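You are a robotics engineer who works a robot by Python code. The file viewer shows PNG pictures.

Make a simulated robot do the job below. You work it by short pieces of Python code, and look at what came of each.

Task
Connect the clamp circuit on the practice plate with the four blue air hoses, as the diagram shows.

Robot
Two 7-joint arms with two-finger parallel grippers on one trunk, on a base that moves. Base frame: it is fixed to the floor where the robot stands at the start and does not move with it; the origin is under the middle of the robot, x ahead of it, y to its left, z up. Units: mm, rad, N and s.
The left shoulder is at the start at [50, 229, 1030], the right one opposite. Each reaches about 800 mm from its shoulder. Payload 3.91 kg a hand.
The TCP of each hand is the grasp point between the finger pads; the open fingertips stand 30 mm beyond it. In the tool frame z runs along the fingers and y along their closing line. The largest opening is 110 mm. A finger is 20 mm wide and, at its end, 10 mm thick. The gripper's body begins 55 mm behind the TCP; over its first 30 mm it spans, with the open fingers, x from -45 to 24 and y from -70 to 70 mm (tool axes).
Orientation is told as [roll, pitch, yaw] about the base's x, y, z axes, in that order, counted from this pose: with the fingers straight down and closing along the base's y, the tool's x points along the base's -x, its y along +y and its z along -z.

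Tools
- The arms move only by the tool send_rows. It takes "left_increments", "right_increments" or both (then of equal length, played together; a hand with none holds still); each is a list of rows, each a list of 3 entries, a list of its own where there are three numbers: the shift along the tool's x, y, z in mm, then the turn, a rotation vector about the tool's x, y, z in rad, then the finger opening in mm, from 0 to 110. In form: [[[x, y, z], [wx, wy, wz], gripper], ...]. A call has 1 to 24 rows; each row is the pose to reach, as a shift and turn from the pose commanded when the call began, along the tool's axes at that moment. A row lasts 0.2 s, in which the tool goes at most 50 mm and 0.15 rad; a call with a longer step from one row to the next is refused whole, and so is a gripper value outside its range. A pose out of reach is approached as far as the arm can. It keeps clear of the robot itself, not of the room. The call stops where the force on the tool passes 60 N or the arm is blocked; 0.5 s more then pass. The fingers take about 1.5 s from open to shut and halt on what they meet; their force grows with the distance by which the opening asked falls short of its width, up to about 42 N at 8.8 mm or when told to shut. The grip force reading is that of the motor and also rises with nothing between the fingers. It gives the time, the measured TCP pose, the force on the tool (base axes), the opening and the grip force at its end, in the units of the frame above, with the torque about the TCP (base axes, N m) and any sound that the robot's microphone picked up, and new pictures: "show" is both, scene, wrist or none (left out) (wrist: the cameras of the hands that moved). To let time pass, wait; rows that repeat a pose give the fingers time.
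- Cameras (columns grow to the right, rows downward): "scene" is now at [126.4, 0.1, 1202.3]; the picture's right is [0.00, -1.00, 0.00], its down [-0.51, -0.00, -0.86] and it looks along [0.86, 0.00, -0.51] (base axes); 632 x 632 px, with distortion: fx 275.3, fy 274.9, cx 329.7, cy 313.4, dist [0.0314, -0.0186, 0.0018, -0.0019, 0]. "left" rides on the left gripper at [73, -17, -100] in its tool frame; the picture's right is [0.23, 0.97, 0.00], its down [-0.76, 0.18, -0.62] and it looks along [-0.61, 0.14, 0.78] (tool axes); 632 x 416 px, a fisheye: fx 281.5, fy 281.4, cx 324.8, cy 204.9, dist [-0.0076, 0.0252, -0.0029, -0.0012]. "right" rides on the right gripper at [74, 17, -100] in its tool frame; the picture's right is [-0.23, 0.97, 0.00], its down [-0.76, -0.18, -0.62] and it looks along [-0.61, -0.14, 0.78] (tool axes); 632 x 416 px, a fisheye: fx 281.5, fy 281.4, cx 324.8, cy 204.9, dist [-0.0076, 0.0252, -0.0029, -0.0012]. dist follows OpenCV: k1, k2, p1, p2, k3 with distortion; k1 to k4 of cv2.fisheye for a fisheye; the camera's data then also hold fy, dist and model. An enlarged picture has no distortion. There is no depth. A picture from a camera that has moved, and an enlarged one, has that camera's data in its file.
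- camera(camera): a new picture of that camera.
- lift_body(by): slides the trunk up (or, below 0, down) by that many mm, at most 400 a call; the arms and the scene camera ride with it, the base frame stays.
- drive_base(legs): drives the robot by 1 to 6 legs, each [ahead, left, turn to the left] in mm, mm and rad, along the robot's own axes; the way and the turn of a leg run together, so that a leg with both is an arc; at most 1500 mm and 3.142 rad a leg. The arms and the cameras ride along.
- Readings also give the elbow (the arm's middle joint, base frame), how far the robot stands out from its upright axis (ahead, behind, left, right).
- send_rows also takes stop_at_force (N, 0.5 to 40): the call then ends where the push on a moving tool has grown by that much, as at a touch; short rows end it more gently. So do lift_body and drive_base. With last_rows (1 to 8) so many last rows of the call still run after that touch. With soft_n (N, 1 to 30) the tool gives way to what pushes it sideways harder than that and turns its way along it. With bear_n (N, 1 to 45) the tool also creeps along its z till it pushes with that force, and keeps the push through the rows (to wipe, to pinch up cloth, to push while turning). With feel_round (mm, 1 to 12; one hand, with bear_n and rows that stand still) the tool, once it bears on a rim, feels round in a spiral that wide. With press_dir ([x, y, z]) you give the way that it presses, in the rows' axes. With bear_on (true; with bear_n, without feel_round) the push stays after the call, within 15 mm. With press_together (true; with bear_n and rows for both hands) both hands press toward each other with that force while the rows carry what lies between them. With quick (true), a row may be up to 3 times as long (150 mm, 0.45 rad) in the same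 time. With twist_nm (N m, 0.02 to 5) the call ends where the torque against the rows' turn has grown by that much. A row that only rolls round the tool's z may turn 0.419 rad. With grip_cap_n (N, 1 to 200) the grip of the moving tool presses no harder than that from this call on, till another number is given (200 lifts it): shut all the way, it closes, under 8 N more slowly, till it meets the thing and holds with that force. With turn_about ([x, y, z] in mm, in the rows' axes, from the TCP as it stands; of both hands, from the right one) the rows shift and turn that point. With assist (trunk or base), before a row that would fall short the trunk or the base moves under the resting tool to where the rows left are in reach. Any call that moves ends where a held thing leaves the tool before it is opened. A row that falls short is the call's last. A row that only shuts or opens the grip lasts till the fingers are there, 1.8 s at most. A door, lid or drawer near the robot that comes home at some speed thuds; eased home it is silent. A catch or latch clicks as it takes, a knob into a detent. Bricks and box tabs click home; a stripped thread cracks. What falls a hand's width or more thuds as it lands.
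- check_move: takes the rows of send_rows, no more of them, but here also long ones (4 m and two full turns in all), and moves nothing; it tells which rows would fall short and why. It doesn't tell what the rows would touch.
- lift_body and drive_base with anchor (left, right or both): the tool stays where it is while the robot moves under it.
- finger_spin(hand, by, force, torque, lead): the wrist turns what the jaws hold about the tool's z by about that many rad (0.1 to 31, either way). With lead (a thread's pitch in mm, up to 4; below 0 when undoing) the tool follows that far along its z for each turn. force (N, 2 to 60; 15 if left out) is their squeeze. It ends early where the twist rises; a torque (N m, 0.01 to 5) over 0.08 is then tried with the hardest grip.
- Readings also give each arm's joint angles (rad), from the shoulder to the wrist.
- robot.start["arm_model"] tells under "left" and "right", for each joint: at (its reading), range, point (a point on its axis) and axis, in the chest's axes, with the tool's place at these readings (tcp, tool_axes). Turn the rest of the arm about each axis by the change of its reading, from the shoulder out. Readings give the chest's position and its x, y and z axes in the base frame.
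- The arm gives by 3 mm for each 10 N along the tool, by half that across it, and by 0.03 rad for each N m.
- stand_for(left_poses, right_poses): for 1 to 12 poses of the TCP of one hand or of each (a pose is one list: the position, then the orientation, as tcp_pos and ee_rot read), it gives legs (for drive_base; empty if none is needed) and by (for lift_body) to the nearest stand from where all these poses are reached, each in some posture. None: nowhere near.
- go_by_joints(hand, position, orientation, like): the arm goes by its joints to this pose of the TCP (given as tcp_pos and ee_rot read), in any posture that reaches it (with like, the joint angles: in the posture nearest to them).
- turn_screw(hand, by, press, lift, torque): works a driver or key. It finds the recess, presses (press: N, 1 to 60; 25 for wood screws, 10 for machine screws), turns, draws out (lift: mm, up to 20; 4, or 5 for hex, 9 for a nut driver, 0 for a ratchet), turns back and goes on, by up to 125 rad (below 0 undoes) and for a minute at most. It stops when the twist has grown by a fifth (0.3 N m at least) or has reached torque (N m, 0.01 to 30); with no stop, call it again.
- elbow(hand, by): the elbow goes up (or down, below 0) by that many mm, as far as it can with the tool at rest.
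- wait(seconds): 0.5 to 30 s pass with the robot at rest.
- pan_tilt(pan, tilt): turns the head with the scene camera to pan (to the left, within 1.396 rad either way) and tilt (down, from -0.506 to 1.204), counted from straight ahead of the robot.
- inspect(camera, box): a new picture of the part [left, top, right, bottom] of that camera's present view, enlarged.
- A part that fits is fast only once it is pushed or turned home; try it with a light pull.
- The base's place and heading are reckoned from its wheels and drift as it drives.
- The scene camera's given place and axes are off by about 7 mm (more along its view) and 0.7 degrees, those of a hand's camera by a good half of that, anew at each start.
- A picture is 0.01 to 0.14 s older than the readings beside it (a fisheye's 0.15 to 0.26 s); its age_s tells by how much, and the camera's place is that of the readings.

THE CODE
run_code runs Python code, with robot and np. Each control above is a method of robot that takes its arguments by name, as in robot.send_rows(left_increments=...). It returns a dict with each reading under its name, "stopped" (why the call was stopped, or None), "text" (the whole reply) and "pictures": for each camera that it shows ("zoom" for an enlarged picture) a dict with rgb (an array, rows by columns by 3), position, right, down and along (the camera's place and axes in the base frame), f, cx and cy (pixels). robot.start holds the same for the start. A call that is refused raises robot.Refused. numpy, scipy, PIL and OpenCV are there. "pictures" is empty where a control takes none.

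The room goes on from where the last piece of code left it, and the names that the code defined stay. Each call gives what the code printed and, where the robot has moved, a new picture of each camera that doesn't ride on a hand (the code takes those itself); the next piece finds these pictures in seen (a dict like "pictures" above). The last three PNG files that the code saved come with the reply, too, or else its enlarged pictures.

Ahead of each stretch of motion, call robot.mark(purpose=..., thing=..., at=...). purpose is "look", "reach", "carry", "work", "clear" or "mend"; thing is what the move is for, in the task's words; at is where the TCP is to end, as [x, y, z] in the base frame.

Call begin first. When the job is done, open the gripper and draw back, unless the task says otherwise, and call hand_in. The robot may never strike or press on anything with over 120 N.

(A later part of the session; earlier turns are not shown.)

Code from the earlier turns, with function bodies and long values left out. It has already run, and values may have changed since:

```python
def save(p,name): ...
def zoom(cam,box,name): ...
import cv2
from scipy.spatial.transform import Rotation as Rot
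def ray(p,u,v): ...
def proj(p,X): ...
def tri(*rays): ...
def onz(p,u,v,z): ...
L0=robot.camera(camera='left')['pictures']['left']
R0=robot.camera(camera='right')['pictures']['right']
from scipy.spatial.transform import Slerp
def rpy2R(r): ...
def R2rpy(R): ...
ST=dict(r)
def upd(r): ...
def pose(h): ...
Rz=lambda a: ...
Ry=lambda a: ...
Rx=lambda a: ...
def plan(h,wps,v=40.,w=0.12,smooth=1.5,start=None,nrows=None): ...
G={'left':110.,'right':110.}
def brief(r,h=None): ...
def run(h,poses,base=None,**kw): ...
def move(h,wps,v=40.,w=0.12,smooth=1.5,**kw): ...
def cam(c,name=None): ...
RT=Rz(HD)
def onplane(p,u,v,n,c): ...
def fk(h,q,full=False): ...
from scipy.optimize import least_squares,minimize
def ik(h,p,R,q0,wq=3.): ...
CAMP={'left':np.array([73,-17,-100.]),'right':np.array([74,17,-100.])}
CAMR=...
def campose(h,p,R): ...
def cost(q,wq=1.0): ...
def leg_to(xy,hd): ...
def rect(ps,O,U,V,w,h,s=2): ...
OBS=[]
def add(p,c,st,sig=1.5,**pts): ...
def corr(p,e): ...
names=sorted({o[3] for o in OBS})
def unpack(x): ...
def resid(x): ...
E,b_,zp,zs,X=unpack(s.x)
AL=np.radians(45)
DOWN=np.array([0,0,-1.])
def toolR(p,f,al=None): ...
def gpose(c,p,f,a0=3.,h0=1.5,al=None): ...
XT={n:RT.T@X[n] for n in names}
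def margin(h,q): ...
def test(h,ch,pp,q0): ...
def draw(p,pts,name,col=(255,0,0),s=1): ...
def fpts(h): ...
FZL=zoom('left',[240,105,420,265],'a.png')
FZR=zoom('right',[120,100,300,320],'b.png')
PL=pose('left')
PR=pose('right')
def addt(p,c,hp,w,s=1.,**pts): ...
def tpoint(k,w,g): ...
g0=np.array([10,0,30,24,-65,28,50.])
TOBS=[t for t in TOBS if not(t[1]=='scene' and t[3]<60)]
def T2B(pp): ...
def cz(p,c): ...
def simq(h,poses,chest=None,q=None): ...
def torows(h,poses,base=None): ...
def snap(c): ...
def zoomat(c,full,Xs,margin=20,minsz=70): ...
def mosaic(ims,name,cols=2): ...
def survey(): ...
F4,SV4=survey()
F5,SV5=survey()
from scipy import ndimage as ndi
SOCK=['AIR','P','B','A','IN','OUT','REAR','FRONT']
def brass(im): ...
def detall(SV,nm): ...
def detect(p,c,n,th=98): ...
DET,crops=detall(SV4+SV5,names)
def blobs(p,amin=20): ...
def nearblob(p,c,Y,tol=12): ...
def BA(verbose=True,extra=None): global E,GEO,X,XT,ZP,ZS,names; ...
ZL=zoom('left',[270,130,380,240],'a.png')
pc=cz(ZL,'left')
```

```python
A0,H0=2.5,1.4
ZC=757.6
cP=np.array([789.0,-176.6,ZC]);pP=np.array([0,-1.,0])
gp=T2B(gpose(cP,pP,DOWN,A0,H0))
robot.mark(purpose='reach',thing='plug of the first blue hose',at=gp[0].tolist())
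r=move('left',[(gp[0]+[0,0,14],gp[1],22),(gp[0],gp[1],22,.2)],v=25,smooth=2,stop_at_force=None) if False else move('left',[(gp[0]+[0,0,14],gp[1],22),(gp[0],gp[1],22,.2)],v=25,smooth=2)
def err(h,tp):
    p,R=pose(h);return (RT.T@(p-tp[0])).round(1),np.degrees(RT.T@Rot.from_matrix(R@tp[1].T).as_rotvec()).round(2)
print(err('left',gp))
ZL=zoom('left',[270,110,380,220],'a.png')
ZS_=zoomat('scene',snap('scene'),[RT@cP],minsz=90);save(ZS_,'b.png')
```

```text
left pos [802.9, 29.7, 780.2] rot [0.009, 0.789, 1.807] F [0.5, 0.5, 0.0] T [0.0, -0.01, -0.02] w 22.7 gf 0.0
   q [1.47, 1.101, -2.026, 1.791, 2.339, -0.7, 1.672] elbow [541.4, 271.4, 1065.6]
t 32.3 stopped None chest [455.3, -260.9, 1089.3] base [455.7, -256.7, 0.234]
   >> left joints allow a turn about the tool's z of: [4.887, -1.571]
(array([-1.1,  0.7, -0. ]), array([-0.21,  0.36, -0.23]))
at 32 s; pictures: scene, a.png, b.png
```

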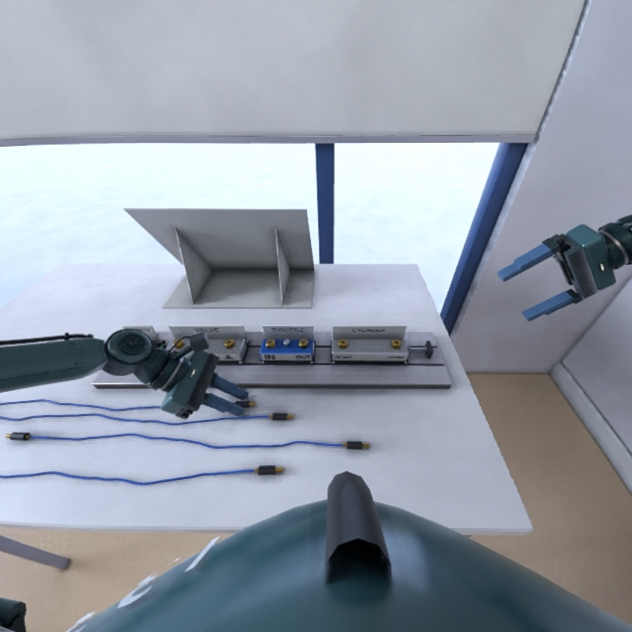

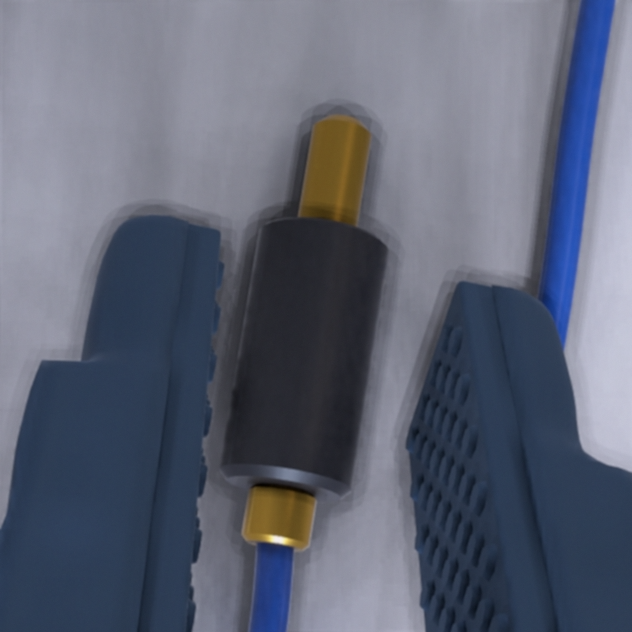

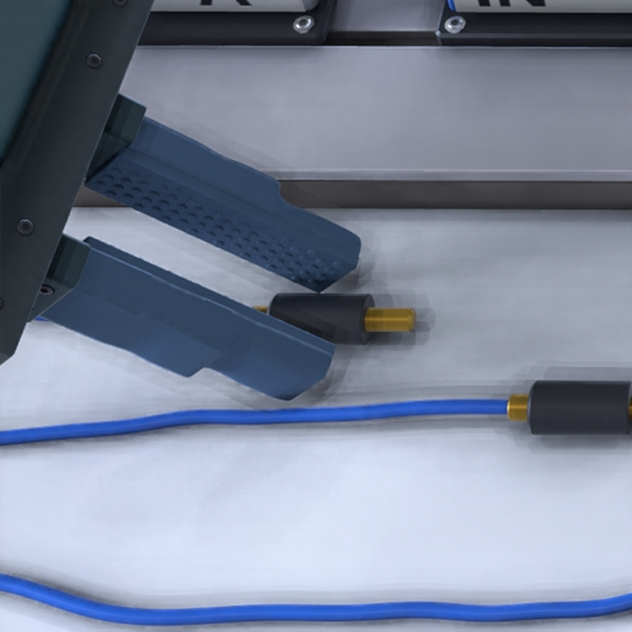

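```python
PARTS=[(7.,-13.,13.),(3.,13.,25.6),(3.5,-19.,-13.)]
def unit(v): v=np.array(v,float);return v/np.linalg.norm(v)
def sil(o,c,p,parts=None):
    """silhouette samples: (part, a, normal vector, tangent) -> list of (a, n*r, tangent)"""
    parts=parts or PARTS
    d=(o-c)-((o-c)@p)*p;D=np.linalg.norm(d);dh=d/D;e=np.cross(p,dh);out=[]
    for k,(r,a1,a2) in enumerate(parts):
        for s in(-1,1):
            n=r/D*dh+s*np.sqrt(1-(r/D)**2)*e
            for a in np.arange(a1+1.2,a2-.8,1.5): out.append((c+a*p+r*n,p,k))
        for a,sg in((a1,-1),(a2,1)):
            if k==1 and sg<0 or k==2 and sg>0: continue
            vis=sg*((o-c)@p-a)>0
            for t in np.linspace(-1.1,1.1,9):
                n=(-1 if vis else 1)*np.cos(t)*dh+np.sin(t)*e
                out.append((c+a*p+r*n,np.cross(p,n),k))
    return out
def hidden(o,x,c,p,k,parts=None):
    ts=np.linspace(-30,30,61)[:,None];Q=x+ts*unit(o-x)-c;a=Q@p;rr=np.linalg.norm(Q-a[:,None]*p,axis=1)
    for j,(r,a1,a2) in enumerate(parts or PARTS):
        if j!=k and np.any((rr<r-.05)&(a>a1)&(a<a2)&(ts[:,0]>0)): return True
    return False
def pproj(pc,Xs):
    d=np.atleast_2d(Xs)-pc['position'];z=d@pc['along']
    return np.c_[pc['cx']+pc['f']*(d@pc['right'])/z,pc['cy']+pc['f']*(d@pc['down'])/z]
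def fitplug(pics,c0,p0,prior,name=None,rngs=(3,2,1.2,.8),parts=None,skip=None):
    """pics: list of (pic,cam); prior(c,p)->residuals"""
    c=np.array(c0,float);p=unit(p0);u=unit(np.cross(p,[.3,.5,.81]));v=np.cross(p,u);p0=p.copy()
    get=lambda x:(x[:3],unit(p0+x[3]*u+x[4]*v))
    x=np.r_[c,0,0];prep=[(cz(q,cn),cv2.GaussianBlur(cv2.cvtColor(q['rgb'],cv2.COLOR_RGB2LAB).astype(np.float32),(0,0),1.)) for q,cn in pics]
    for rg in rngs:
        c,p=get(x);M=[]
        for pc,lab in prep:
            o=pc['position'];S=sil(o,c,p,parts);sc=pc['f']/((c-o)@pc['along']);m=[]
            for i,(xx,t,k) in enumerate(S):
                if hidden(o,xx,c,p,k,parts) or (skip and skip((xx-c)@p,k)): continue
                a,b=pproj(pc,[xx,xx+.1*t]);tt=unit(b-a);n=np.array([-tt[1],tt[0]])
                ss=np.arange(-rg*sc,rg*sc+.01,.5);P=(a+ss[:,None]*n).astype(np.float32)
                if P.min()<1 or P.max()>630: continue
                pr=cv2.remap(lab,P[None,:,0],P[None,:,1],cv2.INTER_LINEAR)[0]*[1,2,2]
                g=np.linalg.norm(np.gradient(pr,axis=0),axis=1)*2;j=g.argmax()
                if g[j]>2.5 and 0<j<len(ss)-1: m.append((i,a+ss[j]*n,n))
            M.append((pc,sc,m))
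        def f(x):
            c,p=get(x);r=list(prior(c,p))
            for pc,sc,m in M:
                if not m: continue
                S=sil(pc['position'],c,p,parts);uv=pproj(pc,[S[i][0] for i,_,_ in m])
                r+=[(uv[j]-m[j][1])@m[j][2]/(.25*sc) for j in range(len(m))]
            return np.array(r)
        s=least_squares(f,x,loss='cauchy',x_scale=[1,1,1,.05,.05]);x=s.x
    c,p=get(x)
    if name:
        ims=[]
        for (q,cn),(pc,sc,m) in zip(pics,M):
            im=q['rgb'].copy()
            for uv in pproj(pc,[s_[0] for s_ in sil(pc['position'],c,p,parts)]): cv2.circle(im,(int(round(uv[0])),int(round(uv[1]))),1,(255,0,0),-1)
            ims.append(im)
        mosaic(ims,name,min(2,len(ims)))
    return c,p,(np.mean(np.abs(s.fun)<1).round(2),len(s.fun))
def intool(c,p,h='left'):
    P,R=pose(h);ct=R.T@(c-P);pt=R.T@p
    pa=np.array([np.sin(AL),0,np.cos(AL)]);fa=np.array([-np.cos(AL),0,np.sin(AL)]);d=np.array([0,0,30])-ct
    return dict(a0=round(d@pa,2),h0=round(-d@fa,2),y=round(ct[1],2),tilt=round(np.degrees(np.arctan2(pt[0],pt[2])-AL),1),yaw=round(np.degrees(np.arcsin(pt[1])),1))
flat=lambda c,p:[p[2]/.005]
c,p,q=fitplug([(ZL,'left')],RT@cP,RT@pP,flat,'a.png');print(RT.T@c,RT.T@p,q,intool(c,p))
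c,p,q=fitplug([(ZL,'left'),(ZS_,'scene')],RT@cP,RT@pP,flat,'a.png');print(RT.T@c,RT.T@p,q,intool(c,p))
```

```text
[ 787.769 -175.959  755.301] [-0.003 -1.     0.001] (np.float64(0.77), 86) {'a0': np.float64(2.52), 'h0': np.float64(3.75), 'y': np.float64(-0.08), 'tilt': np.float64(-0.2), 'yaw': np.float64(-0.1)}
[ 788.308 -174.983  758.838] [-0.004 -1.     0.   ] (np.float64(0.59), 130) {'a0': np.float64(3.49), 'h0': np.float64(0.21), 'y': np.float64(-0.59), 'tilt': np.float64(-0.2), 'yaw': np.float64(-0.0)}
at 32 s; pictures: a.png
```

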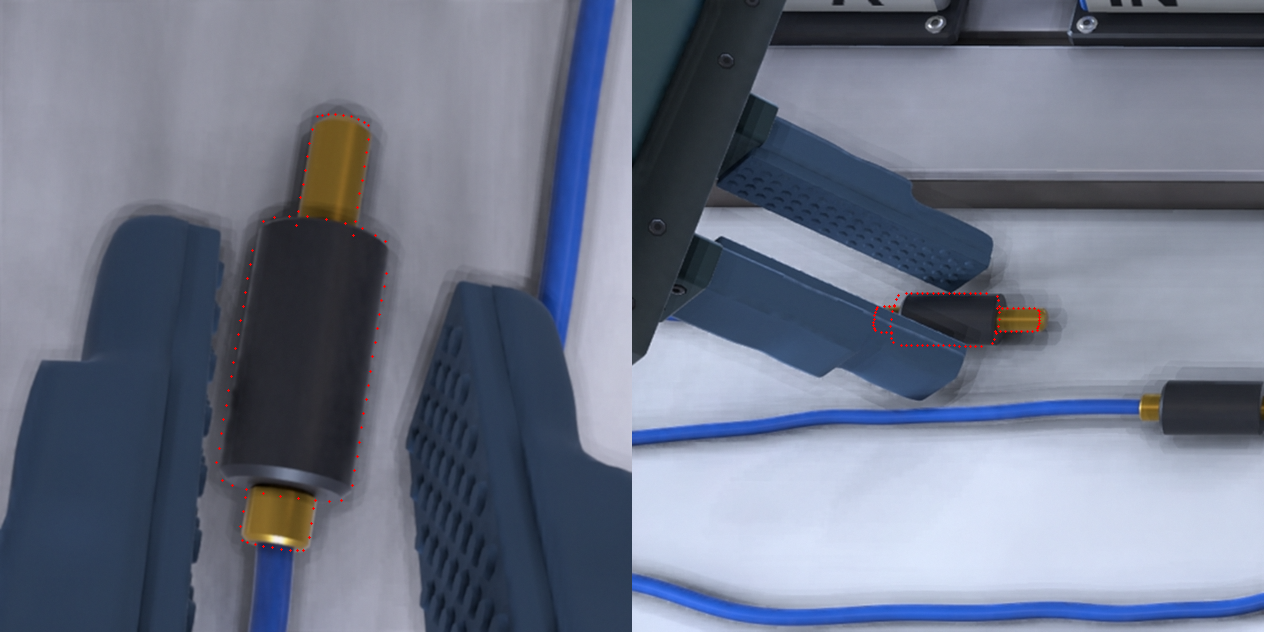

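```python
p0,R0_=pose('left')
robot.mark(purpose='reach',thing='plug of the first blue hose',at=(p0-[0,0,3]).tolist())
r=run('left',[(p0-[0,0,.5*i],R0_,22) for i in range(1,14)],stop_at_force=3.);brief(r,'left')
def lowcorner():
    p,R=pose('left');return min((p+R@np.array([sx*10,sy*12,30]))[2] for sx in(-1,1) for sy in(-1,1))
print(lowcorner())
```

```text
left pos [804.9, 27.8, 778.6] rot [0.007, 0.789, 1.805] F [0.5, -0.4, -0.3] T [-0.01, -0.01, 0.04] w 22.7 gf 0.1
   q [1.464, 1.096, -2.025, 1.787, 2.337, -0.698, 1.672] elbow [540.7, 268.0, 1064.8]
t 34.4 stopped stopped in row 8 (left hand): the force on the tool changed by as much as was asked; the commanded pose now lies on the row's line, as far along as the tool got chest [455.3, -261.0, 1089.3] base [455.7, -256.7, 0.234]
   >> left joints allow a turn about the tool's z of: [4.887, -1.571]
   >> stopped in row 8 (left hand): the force on the tool changed by as much as was asked; the commanded pose now lies on the row's line, as far along as the tool got
750.3081854558134
at 34 s; pictures: scene
```

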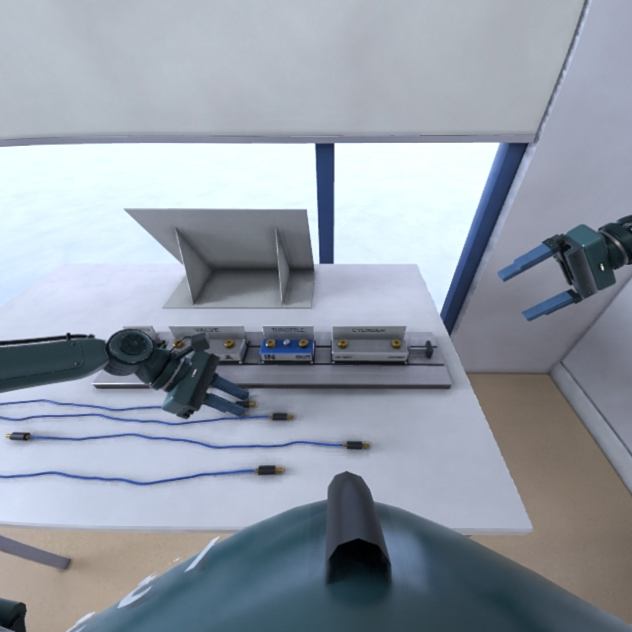

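```python
ZL1=zoom('left',[270,110,380,220],'a.png')
c,p,q=fitplug([(ZL1,'left')],RT@cP,RT@pP,flat);print(RT.T@c,RT.T@p,q,intool(c,p))
p0,R0_=pose('left')
robot.mark(purpose='reach',thing='plug of the first blue hose',at=p0.tolist())
r=upd(robot.send_rows(left_increments=[[[0,0,0],[0,0,0],0]]));G['left']=0;brief(r,'left')
ZL2=zoom('left',[270,110,380,220],'a.png')
c,p,q=fitplug([(ZL2,'left')],c,p,flat,'a.png',skip=lambda a,k:k==0 and a<10);print(RT.T@c,RT.T@p,q,intool(c,p))
```

```text
[ 788.895 -175.432  757.338] [-0.005 -1.     0.   ] (np.float64(0.81), 86) {'a0': np.float64(5.35), 'h0': np.float64(0.11), 'y': np.float64(0.36), 'tilt': np.float64(-0.2), 'yaw': np.float64(-0.0)}
left pos [803.3, 29.8, 778.7] rot [0.007, 0.788, 1.806] F [-0.7, -0.2, -0.1] T [0.01, -0.03, -0.02] w 12.0 gf 42.1
   q [1.466, 1.101, -2.025, 1.789, 2.337, -0.698, 1.67] elbow [539.4, 271.9, 1068.3]
t 35.0 stopped None chest [455.3, -261.0, 1089.3] base [455.7, -256.7, 0.234]
   >> left_mean force: [0.12, 0.1, 0.39]
   >> right_mean force: [0.15, 0.02, 0.17]
   >> left joints allow a turn about the tool's z of: [4.887, -1.571]
[ 786.832 -175.021  757.747] [ 0.011 -1.    -0.   ] (np.float64(0.74), 50) {'a0': np.float64(3.42), 'h0': np.float64(-0.21), 'y': np.float64(1.34), 'tilt': np.float64(-0.2), 'yaw': np.float64(-0.8)}
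at 35 s; pictures: scene, a.png
```

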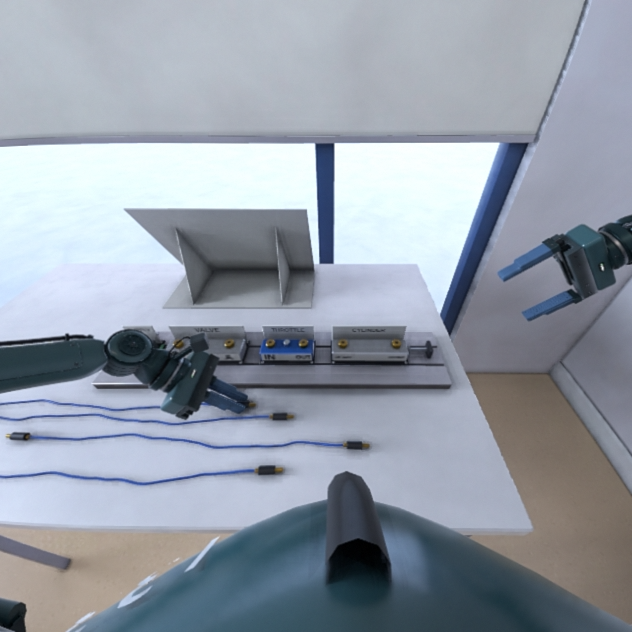

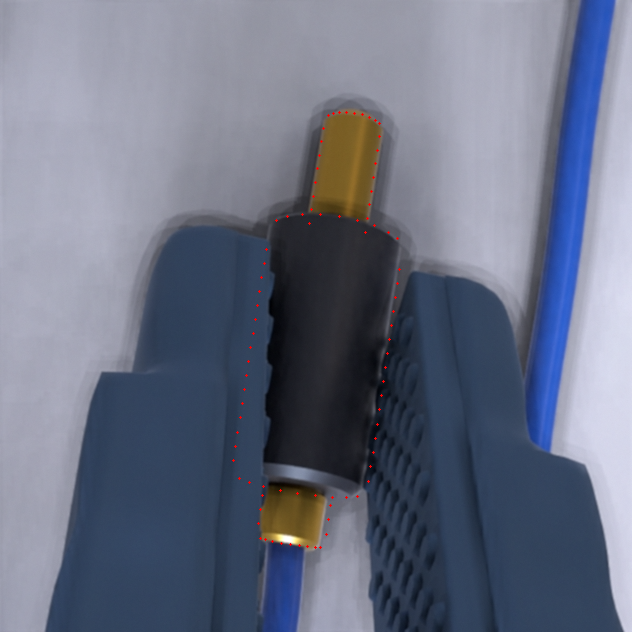

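```python
def handfrom(pic,h='left'):
    M=np.array([pic['right'],pic['down'],pic['along']]).T
    U,_,Vt=np.linalg.svd(M@CAMR[h]);R=U@Vt
    return pic['position']-R@CAMP[h],R
for z in(ZL,ZL1,ZL2):
    P,R=handfrom(z);print(z['position'],P,R2rpy(R))
for i in range(3):
    z=snap('left');print(z['position'],handfrom(z)[0])
print(ST['left_tcp_pos'])
for pic,h,pp in[(L0,'left',robot.start),(R0,'right',robot.start)]:
    R=rpy2R(pp[h+'_ee_rot']);print(R.T@(pic['position']-pp[h+'_tcp_pos']))
print(PL[1].T@(FZL['position']-PL[0]),PR[1].T@(FZR['position']-PR[0]))
q=ST['left_joint angles'];p_,R_=fk('left',q);CA=np.array(ST['chest axes']).T;print(CA@p_+ST['chest position'])
print(robot.camera(camera='left').keys())
```

```text
[815.8  53.1 900.7] [803.096  30.047 778.531] [0.007 0.789 1.806]
[817.6  52.8 900.4] [804.876  29.738 778.235] [0.007 0.789 1.805]
[815.6  53.6 900.2] [802.984  30.661 778.001] [0.006 0.788 1.806]
[815.6  53.6 900.2] [802.984  30.661 778.001]
[815.6  53.6 900.2] [802.984  30.661 778.001]
[815.6  53.6 900.2] [802.984  30.661 778.001]
[803.3, 29.8, 778.7]
[  73.1    -16.201 -100.884]
[ 73.     17.399 -99.083]
[ 71.986 -17.913 -99.74 ] [ 72.735  17.587 -99.628]
[803.82   29.182 777.78 ]
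dict_keys(['stopped', 'text', 'taken', 'pictures'])
at 35 s; pictures: none, as the robot has not moved
```

```python
PA=np.array([np.sin(AL),0,np.cos(AL)]);FA=np.array([-np.cos(AL),0,np.sin(AL)])
def intool(c,p,pic):
    P,R=handfrom(pic);ct=R.T@(c-P);pt=R.T@p;d=np.array([0,0,30])-ct
    return ct,pt,'a0 %.1f h0 %.1f y %.1f tilt %.1f yaw %.1f'%(d@PA,-d@FA,ct[1],np.degrees(np.arctan2(pt[0],pt[2])-AL),np.degrees(np.arcsin(pt[1])))
CT,PT,s_=intool(c,p,ZL2);print(CT,PT,s_)
def inspose(n,gap,ct,yaw=0.):
    R=RT@Rz(yaw)@toolR(DOWN,np.array([1.,0,0]))
    return X[n]+[0,0,gap+25.6]-R@ct,R
CT=np.array([0,0,30])-3.2*PA+0.1*FA;CT[1]=0.8
hp=inspose('P',12,CT)
p0,R0_=pose('left')
sl=Slerp([0,1],Rot.from_matrix([R0_,hp[1]]))
wps=[(p0+[0,0,35],sl(.04).as_matrix(),0,.7),(RT@np.array([820,-90,885.]),sl(.6).as_matrix(),0),(hp[0]+RT@np.array([-8,0,12]),hp[1],0),(hp[0],hp[1],0,.3)]
pl=plan('left',wps,v=35,w=.125,smooth=2);print(len(pl))
ck=robot.check_move(left_increments=torows('left',pl[:24]));print(ck['text'])
robot.mark(purpose='carry',thing='first blue hose to valve port P',at=hp[0].tolist())
if 'every row' in ck['text']:
    r=run('left',pl);brief(r,'left');print(err('left',hp))
    FL=cam('left','l.png')
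    ZL=zoom('left',[275,75,405,205],'a.png')
    ZR=zoomat('right',snap('right'),[X['P']+[0,0,20]],minsz=60);ZS_=zoomat('scene',snap('scene'),[X['P']+[0,0,20]],minsz=80)
    mosaic([ZR,ZS_],'b.png')
```

```text
[-1.138  1.253 27.589] [ 0.705 -0.014  0.709] a0 2.5 h0 -0.9 y 1.3 tilt -0.2 yaw -0.8
21
every row is in reach
left pos [864.2, 185.2, 866.5] rot [0.007, -0.789, 0.236] F [0.1, -0.4, -0.1] T [-0.01, -0.01, -0.01] w 12.1 gf 42.0
   q [1.78, 1.292, -2.121, 2.072, 0.661, -0.798, 1.23] elbow [483.1, 285.3, 1101.3]
t 39.5 stopped None chest [454.5, -261.4, 1090.4] base [455.7, -256.7, 0.234]
   >> left joints allow a turn about the tool's z of: [4.363, -1.92]
(array([-0.4, -0.2, -1.1]), array([ 0.28, -0.21,  0.41]))
at 40 s; pictures: scene, l.png, a.png, b.png
```

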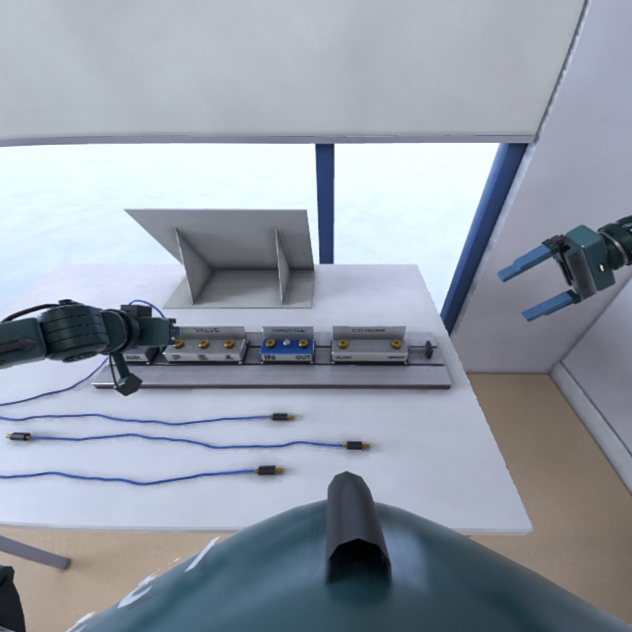

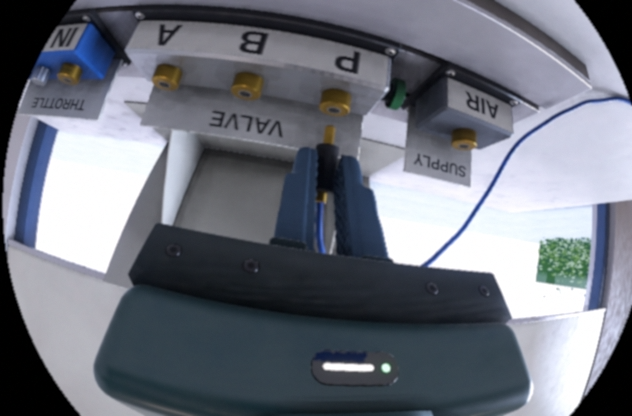

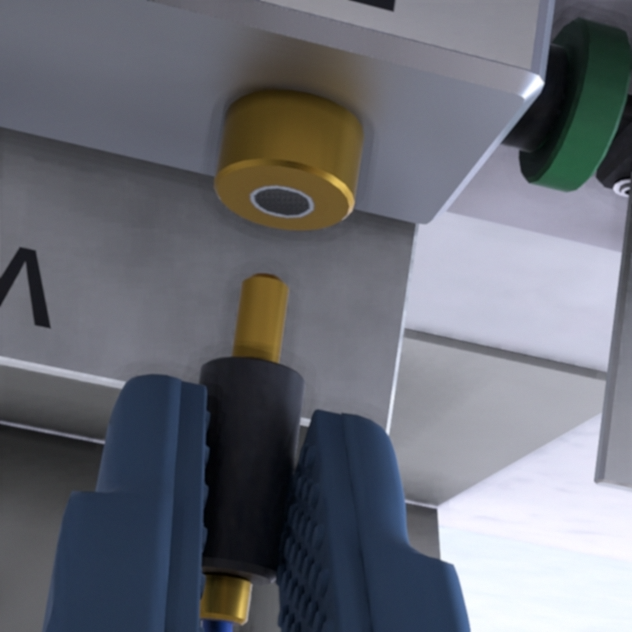

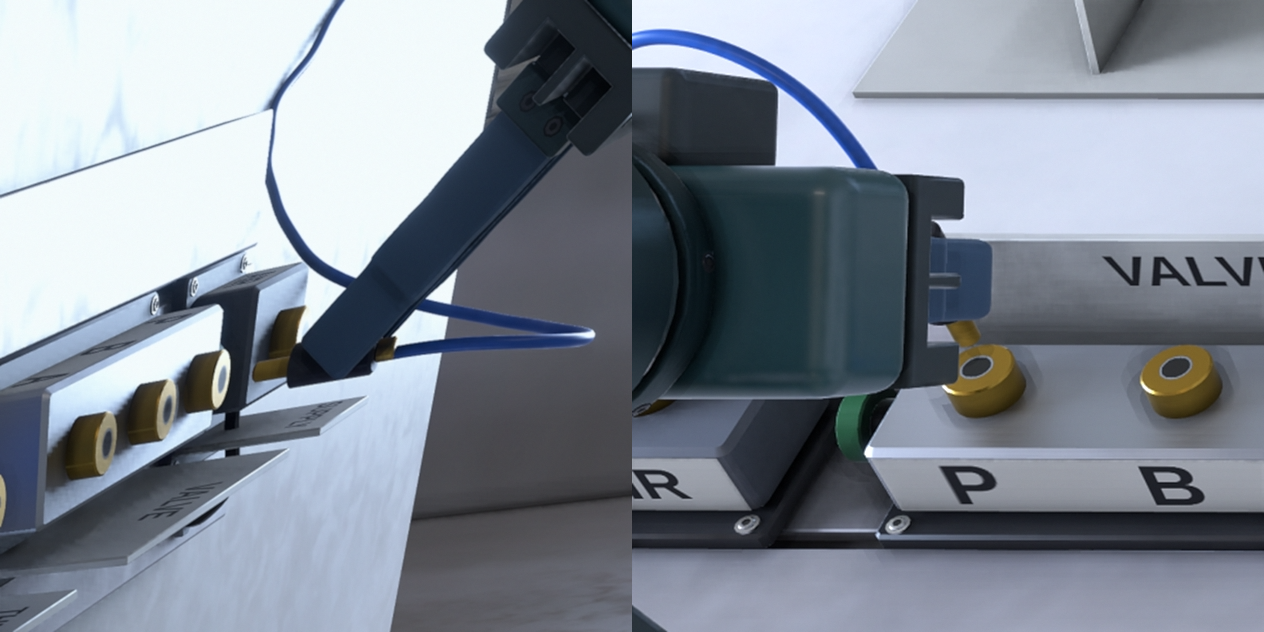

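```python
def anchor(pic,c,n,uv):
    o,d=ray(cz(pic,c),*uv);v=X[n]-o;sh=v-(v@d)*d
    q=dict(pic);q['position']=pic['position']+sh;return q,sh
def hole(pic,c,n,tol=6):
    pc=cz(pic,c);uv=proj(pc,X[n]);sc=pc['f']/((X[n]-pc['position'])@pc['along'])
    m=ndi.binary_closing(brass(pic['rgb']),iterations=1);lab,k=ndi.label(ndi.binary_fill_holes(m)&~m);best=None
    for i in range(1,k+1):
        yy,xx=np.nonzero(lab==i)
        if len(xx)<(2.5*sc)**2: continue
        ctr=np.array([xx.mean(),yy.mean()]);d=np.linalg.norm(ctr-uv)/sc
        if d<tol and(best is None or d<best[0]): best=(d,ctr)
    return None if best is None else best[1]
print(hole(ZL,'left','P'),hole(ZR,'right','P'),hole(ZS_,'scene','P'))
def measure(n,ZL,ZR,uvl,uvr,name='a.png'):
    a,s1=anchor(ZL,'left',n,uvl);b,s2=anchor(ZR,'right',n,uvr);print('shifts',(RT.T@s1).round(1),(RT.T@s2).round(1))
    P,R=handfrom(a)
    c,p,q=fitplug([(a,'left'),(b,'right')],P+R@CT,R@PA,lambda c,p:[],name,skip=lambda a,k:k==0 and a<9)
    tip=c+25.6*p
    print('tip-hole',(RT.T@(tip-X[n])).round(2),'dir deg',np.degrees(RT.T@p)[:2].round(1),q,intool(c,p,a)[2])
    return c,p,tip
c,p,tip=measure('P',ZL,ZR,(283,202),(219,379))
```

```text
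[281.759 201.346] None None
shifts [ 0.8 -0.6  1.5] [-1.1 -0.1 -0.6]
tip-hole [-0.5  -0.77 12.31] dir deg [-0.8 -2.7] (np.float64(0.56), 79) a0 1.9 h0 -0.1 y 1.4 tilt 0.9 yaw -2.9
at 40 s; pictures: a.png
```

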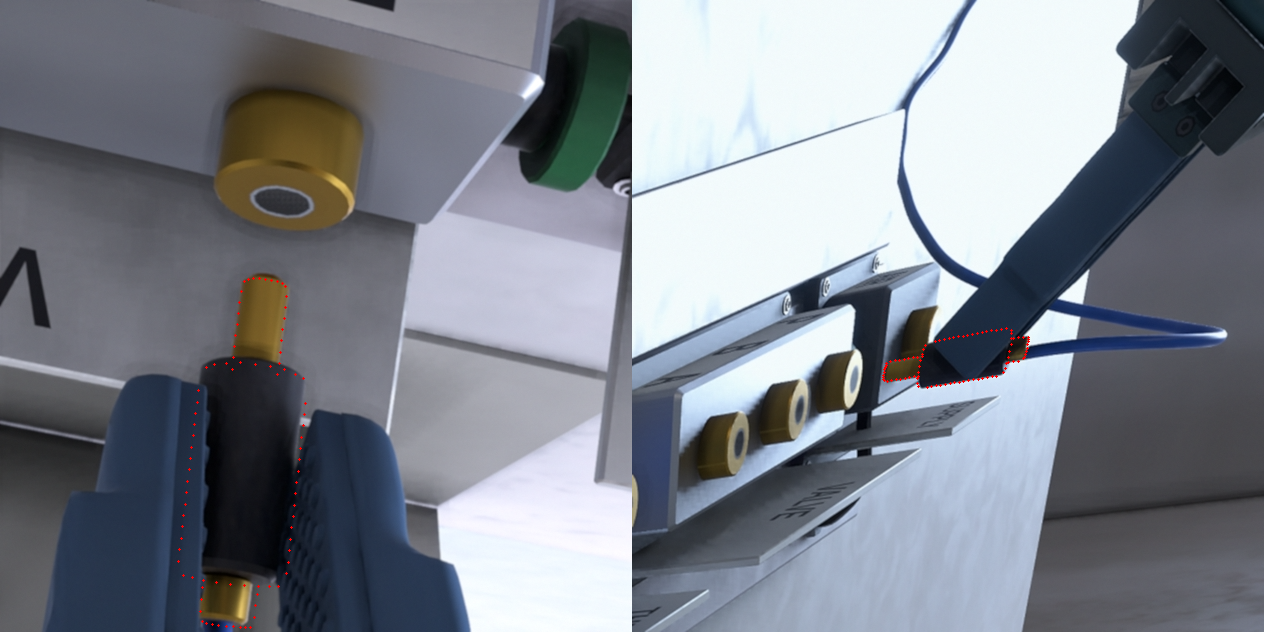

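```python
def short(r):
    print('t',r['t'],'TCP',(RT.T@np.array(r['left_tcp_pos'])).round(1),'F',(RT.T@np.array(r['left_wrist_force'])).round(1),'T',r['left_torque'],'w',r['left_gripper_width'],'|',(r['stopped'] or '')[:70])
    for l in r['text'].split('\n'):
        if l.split(':')[0] not in robot.start and l.strip() and not l.startswith(('left joints allow','right_mean','stopped in')): print('   >>',l)
def rel(shifts,g=0,**kw):
    p0,R0_=pose('left')
    return run('left',[(p0+RT@np.array(s,float),R0_,g) for s in shifts],**kw)
d=-(RT.T@(tip-X['P']))
robot.mark(purpose='work',thing='first blue hose into valve port P',at=(pose('left')[0]+RT@d-[0,0,12.6]).tolist())
zs=[-3,-7,-10,-11.5,-13,-14.5,-16,-17.5,-19,-20.5,-22,-23.5,-25,-26,-27,-28,-29,-30]
r=rel([[d[0],d[1],z] for z in zs],stop_at_force=15);short(r)
ZL=zoom('left',[275,75,405,205],'a.png');ZR=zoomat('right',snap('right'),[X['P']+[0,0,20]],minsz=60);mosaic([ZL,ZR],'a.png')
```

```text
t 42.9 TCP [882.7 -19.8 848.2] F [-3.6 -0.3  1.5] T [-0.05, 0.16, 0.0] w 12.1 | stopped in row 14 (left hand): the force on the tool changed by as muc
at 43 s; pictures: scene, a.png
```

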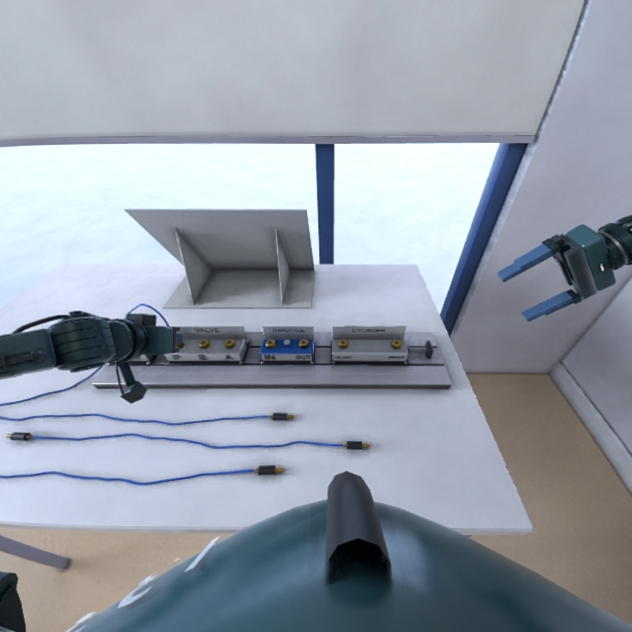

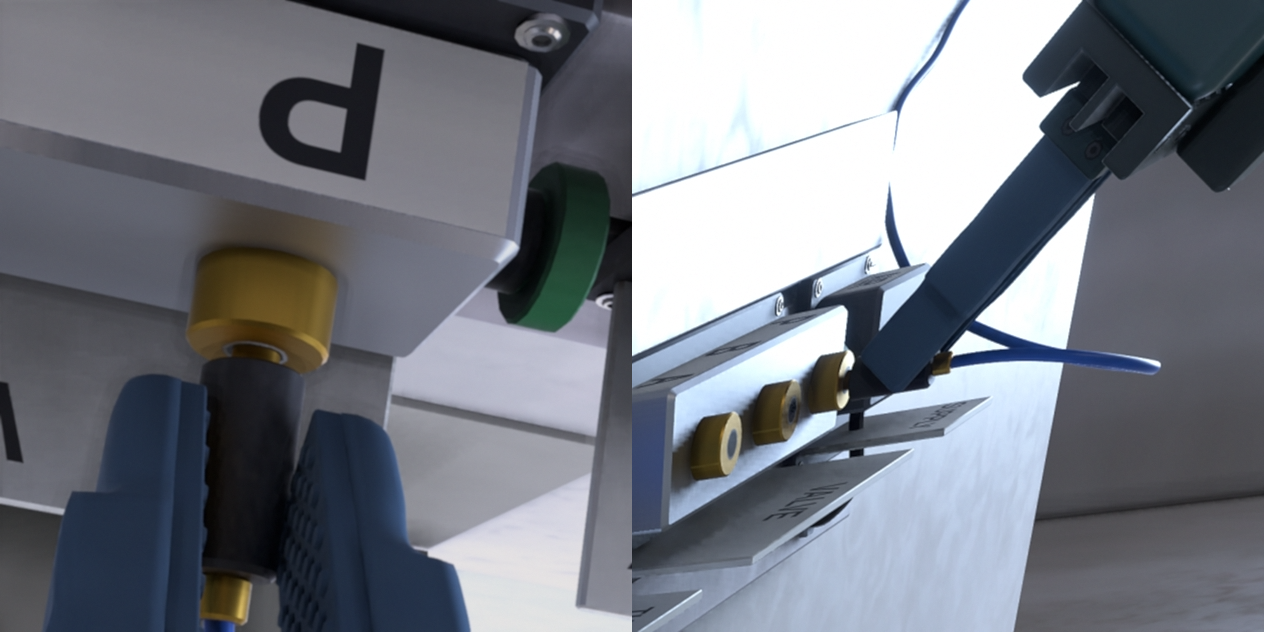

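```python
def press(n,rows=10):
    R=pose('left')[1]
    r=upd(robot.send_rows(left_increments=[[[0,0,0],[0,0,0],0]]*rows,bear_n=n,press_dir=(R.T@DOWN).tolist()));short(r);return r
robot.mark(purpose='work',thing='first blue hose into valve port P',at=(pose('left')[0]-[0,0,5]).tolist())
r=press(28,8)
def look2(n,name='a.png'):
    ZL=robot.inspect(camera='left',box=[275,75,405,205])['pictures']['zoom'];ZR=zoomat('right',snap('right'),[X[n]+[0,0,20]],minsz=70);mosaic([ZL,ZR],name);return ZL,ZR
ZL,ZR=look2('P')
```

```text
t 44.6 TCP [881.9 -20.7 844.3] F [-11.1   4.4  27.8] T [0.17, -0.31, 0.06] w 12.1 | 
   >> left_mean force: [-9.99, 0.55, 20.5]
   >> heard: snap
at 45 s; pictures: scene, a.png
```

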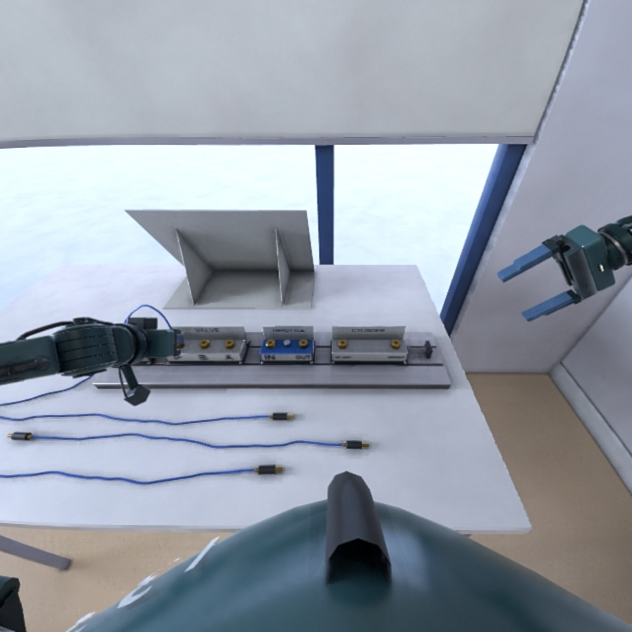

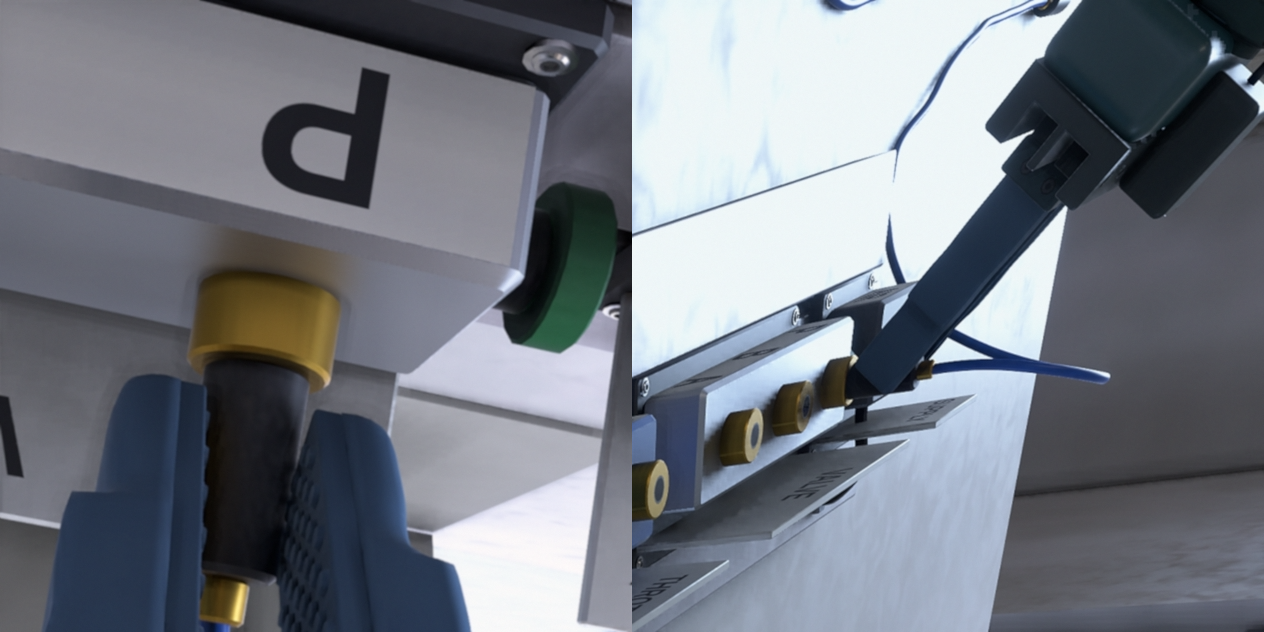

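```python
def tug(n=6,rows=7):
    R=pose('left')[1]
    r=upd(robot.send_rows(left_increments=[[[0,0,0],[0,0,0],0]]*rows,bear_n=n,press_dir=(R.T@-DOWN).tolist()));short(r);return r
robot.mark(purpose='work',thing='light pull on the plug in valve port P',at=(pose('left')[0]+[0,0,1]).tolist())
r=tug()
ZL,ZR=look2('P')
```

```text
t 46.2 TCP [884.5 -19.8 845.9] F [-3.3  0.2 -7.2] T [-0.03, 0.19, 0.0] w 12.1 | 
   >> left_mean force: [-4.52, -0.46, 0.67]
at 46 s; pictures: scene, a.png
```

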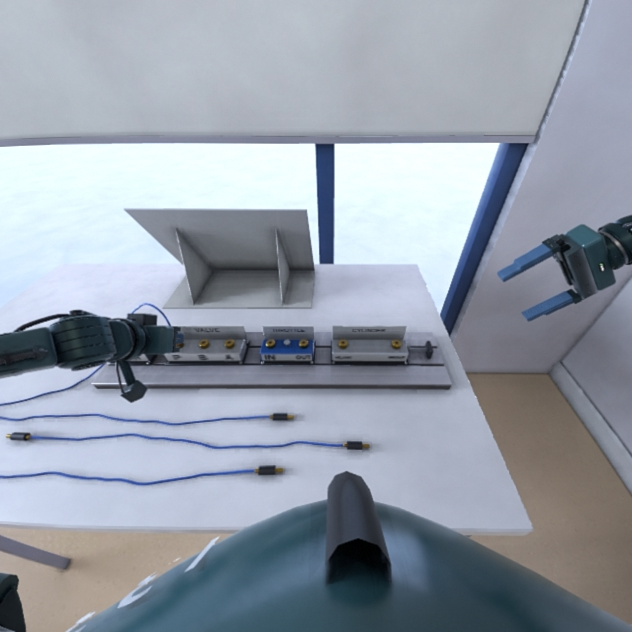

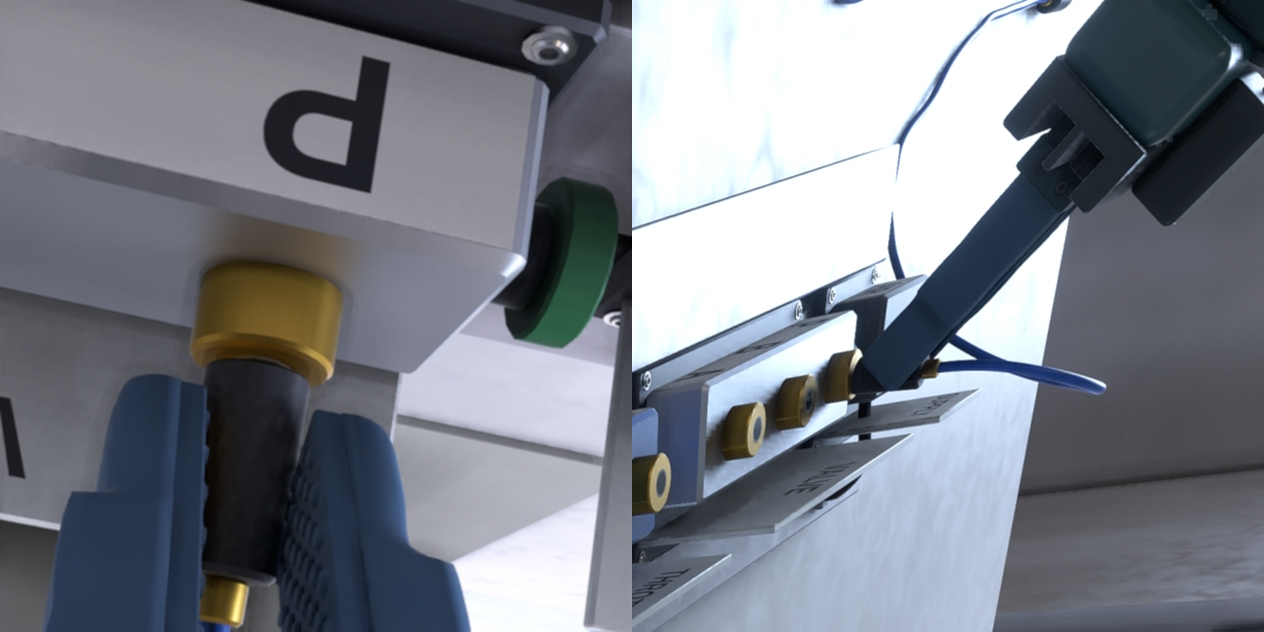

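```python
ZC=757.0
ontable=lambda c,p:[p[2]/.005,(c[2]-ZC)/.2]
def find(cam_,guess,pdir,name='a.png',minsz=70,rngs=(4,3,2,1.2,.8)):
    z=zoomat(cam_,snap(cam_),[RT@np.array(guess,float)],minsz=minsz)
    c,p,q=fitplug([(z,cam_)],RT@np.array(guess,float),RT@unit(pdir),ontable,name,rngs=rngs)
    print(cam_,'plug',(RT.T@c).round(1),(RT.T@p).round(3),q);return RT.T@c,RT.T@p
cP,pP=find('scene',[763,-253.4,757],[0,-1,0])
A0,H0=2.5,0.9
def release_path(wps_after,g=24):
    p0,R0_=pose('left');z=R0_[:,2]
    p1=p0+[0,0,-1.]
    pl=plan('left',[(p1-45*z,R0_,g,.7)]+wps_after,v=38,w=.13,smooth=2,start=(p1,R0_,g))
    return [(p0,R0_,g)]+pl
gp=T2B(gpose([763,-253.4,757],[0,-1,0],DOWN,A0,H0))
p0,R0_=pose('left');sl=Slerp([0,1],Rot.from_matrix([R0_,gp[1]]))
pl=release_path([(RT@np.array([790,-150,880.]),sl(.6).as_matrix(),24),(gp[0]+[0,0,50],gp[1],24),(gp[0]+[0,0,25],gp[1],24,.6)]);print(len(pl))
ck=robot.check_move(left_increments=torows('left',pl[:24]));print(ck['text'])
if 'every row' in ck['text']:
    robot.mark(purpose='clear',thing='plug in valve port P',at=(p0-45*R0_[:,2]).tolist())
    r=run('left',pl[:1]);short(r)
    robot.mark(purpose='reach',thing='plug of the second blue hose',at=gp[0].tolist())
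    r=run('left',pl[1:]);brief(r,'left');print(err('left',pl[-1]))
    cP,pP=find('left',[763,-253.4,757],[0,-1,0],minsz=110)
```

```text
scene plug [ 763.5 -253.9  757. ] [-0.008 -1.     0.001] (np.float64(0.7), 84)
22
every row is in reach
t 47.6 TCP [884.9 -19.8 846.4] F [ 0.5 -0.1  0.4] T [0.01, -0.01, -0.01] w 24.3 | 
   >> left_mean force: [-0.45, 0.04, -0.38]
left pos [799.1, -51.8, 804.7] rot [-0.014, 0.782, 1.798] F [0.3, 0.6, -0.2] T [-0.03, -0.02, -0.03] w 24.3 gf 0.2
   q [1.398, 1.026, -1.892, 1.988, 1.972, -0.588, 2.135] elbow [559.4, 262.8, 1053.8]
t 52.3 stopped None chest [455.1, -260.7, 1093.7] base [455.7, -256.7, 0.234]
   >> left joints allow a turn about the tool's z of: [5.236, -1.571]
(array([ 2.3, -0.9,  0.6]), array([ 0.19, -0.57,  0.18]))
left plug [ 762.5 -253.4  757. ] [-0.004 -1.     0.   ] (np.float64(0.66), 87)
at 52 s; pictures: scene, a.png
```

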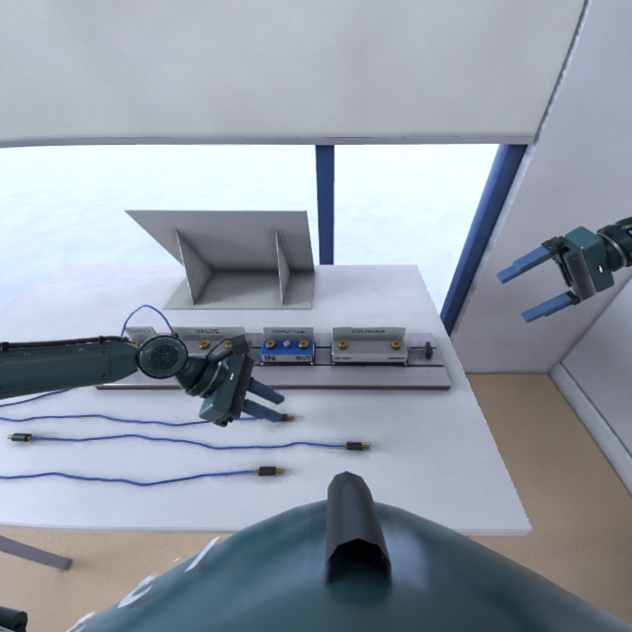

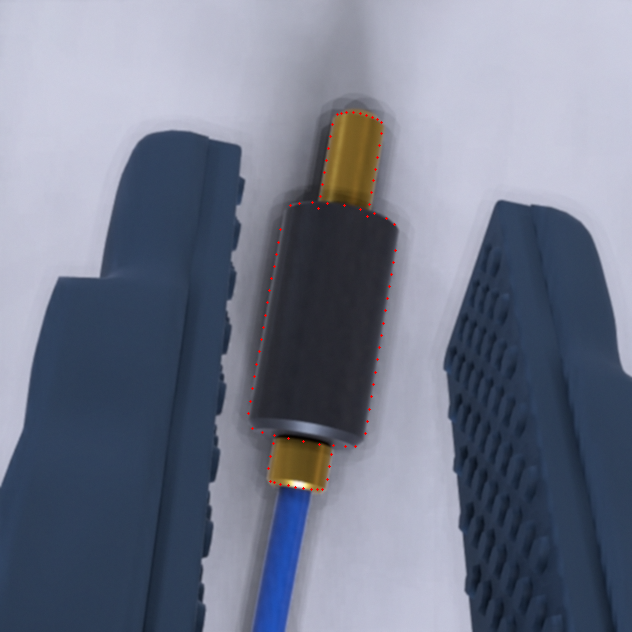

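```python
def grab(cP,pP,thing,g=24,al=None):
    pic=snap('left');Pp,Rp=handfrom(pic);p0,R0_=pose('left')
    base=(np.array([Pp[0],Pp[1],(Pp[2]+p0[2])/2]),Rot.from_matrix([Rp,R0_]).mean().as_matrix())
    pP=unit([pP[0],pP[1],0])
    gp=T2B(gpose(cP,pP,DOWN,A0,H0));gp=(gp[0]-0.6*gp[1][:,1],gp[1])
    robot.mark(purpose='reach',thing=thing,at=gp[0].tolist())
    pl=plan('left',[(gp[0]+[0,0,6],gp[1],g),(gp[0],gp[1],g,.3)],v=6,w=.05,smooth=1,start=(*base,G['left']))
    r=run('left',pl,base=base,stop_at_force=3.);short(r)
    r=upd(robot.send_rows(left_increments=[[[0,0,0],[0,0,0],0]]));G['left']=0;short(r)
    z=robot.inspect(camera='left',box=[270,110,380,220])['pictures']['zoom']
    P,R=handfrom(z)
    c,p,q=fitplug([(z,'left')],P+R@CT,R@PA,lambda c,p:[p[2]/.005],'g.png',skip=lambda a,k:k==0 and a<10)
    print(intool(c,p,z)[2],q)
    return 11<r['left_gripper_width']<13.5
def carry(n,thing,via,lift=35,gap=12,v=35):
    hp=inspose(n,gap,CT);p0,R0_=pose('left');sl=Slerp([0,1],Rot.from_matrix([R0_,hp[1]]))
    wps=[(p0+[0,0,lift],sl(.04).as_matrix(),0,.7)]+[(RT@np.array(x,float),sl(t).as_matrix(),0) for x,t in via]+[(hp[0]+RT@np.array([-8,0,12]),hp[1],0),(hp[0],hp[1],0,.3)]
    pl=plan('left',wps,v=v,w=.125,smooth=2);print('rows',len(pl))
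    ck=robot.check_move(left_increments=torows('left',pl if len(pl)<=24 else pl[1::2]+[pl[-1]]))
    if 'every row' not in ck['text']: print(ck['text']);return False
    robot.mark(purpose='carry',thing=thing,at=hp[0].tolist())
    r=run('left',pl);short(r);print(err('left',hp),r['left_joint angles']);return not r['stopped']
CT=np.array([0,0,30])-2.2*PA+0.3*FA;CT[1]=1.0
if grab(cP,pP,'plug of the second blue hose'):
    if carry('IN','second blue hose to throttle port IN',[([810,-232,880],.6)]):
        ZL,ZR=look2('IN');print(hole(ZL,'left','IN'),hole(ZR,'right','IN'),proj(cz(ZR,'right'),X['IN']))
```

```text
t 54.2 TCP [ 763.4 -235.6  780. ] F [-0.1  0.2 -0.8] T [0.02, 0.02, 0.0] w 24.3 | 
t 55.0 TCP [ 763.4 -235.5  780. ] F [-0.1  0.1  0.5] T [-0.02, 0.0, 0.01] w 12.2 | 
   >> left_mean force: [0.34, 0.03, 0.16]
a0 2.5 h0 0.0 y 0.9 tilt 0.1 yaw 0.1 (np.float64(0.86), 44)
rows 21
t 59.6 TCP [ 883.4 -220.1  867.7] F [0.  0.5 1.1] T [0.01, -0.03, 0.0] w 12.2 | 
(array([ 0. , -1. , -0.9]), array([-0.08,  0.14, -0.19])) [1.819, 0.625, -2.176, 2.087, 0.639, -1.117, 1.836]
[290.738 213.084] None [218.879 373.028]
at 60 s; pictures: scene, g.png, a.png
```

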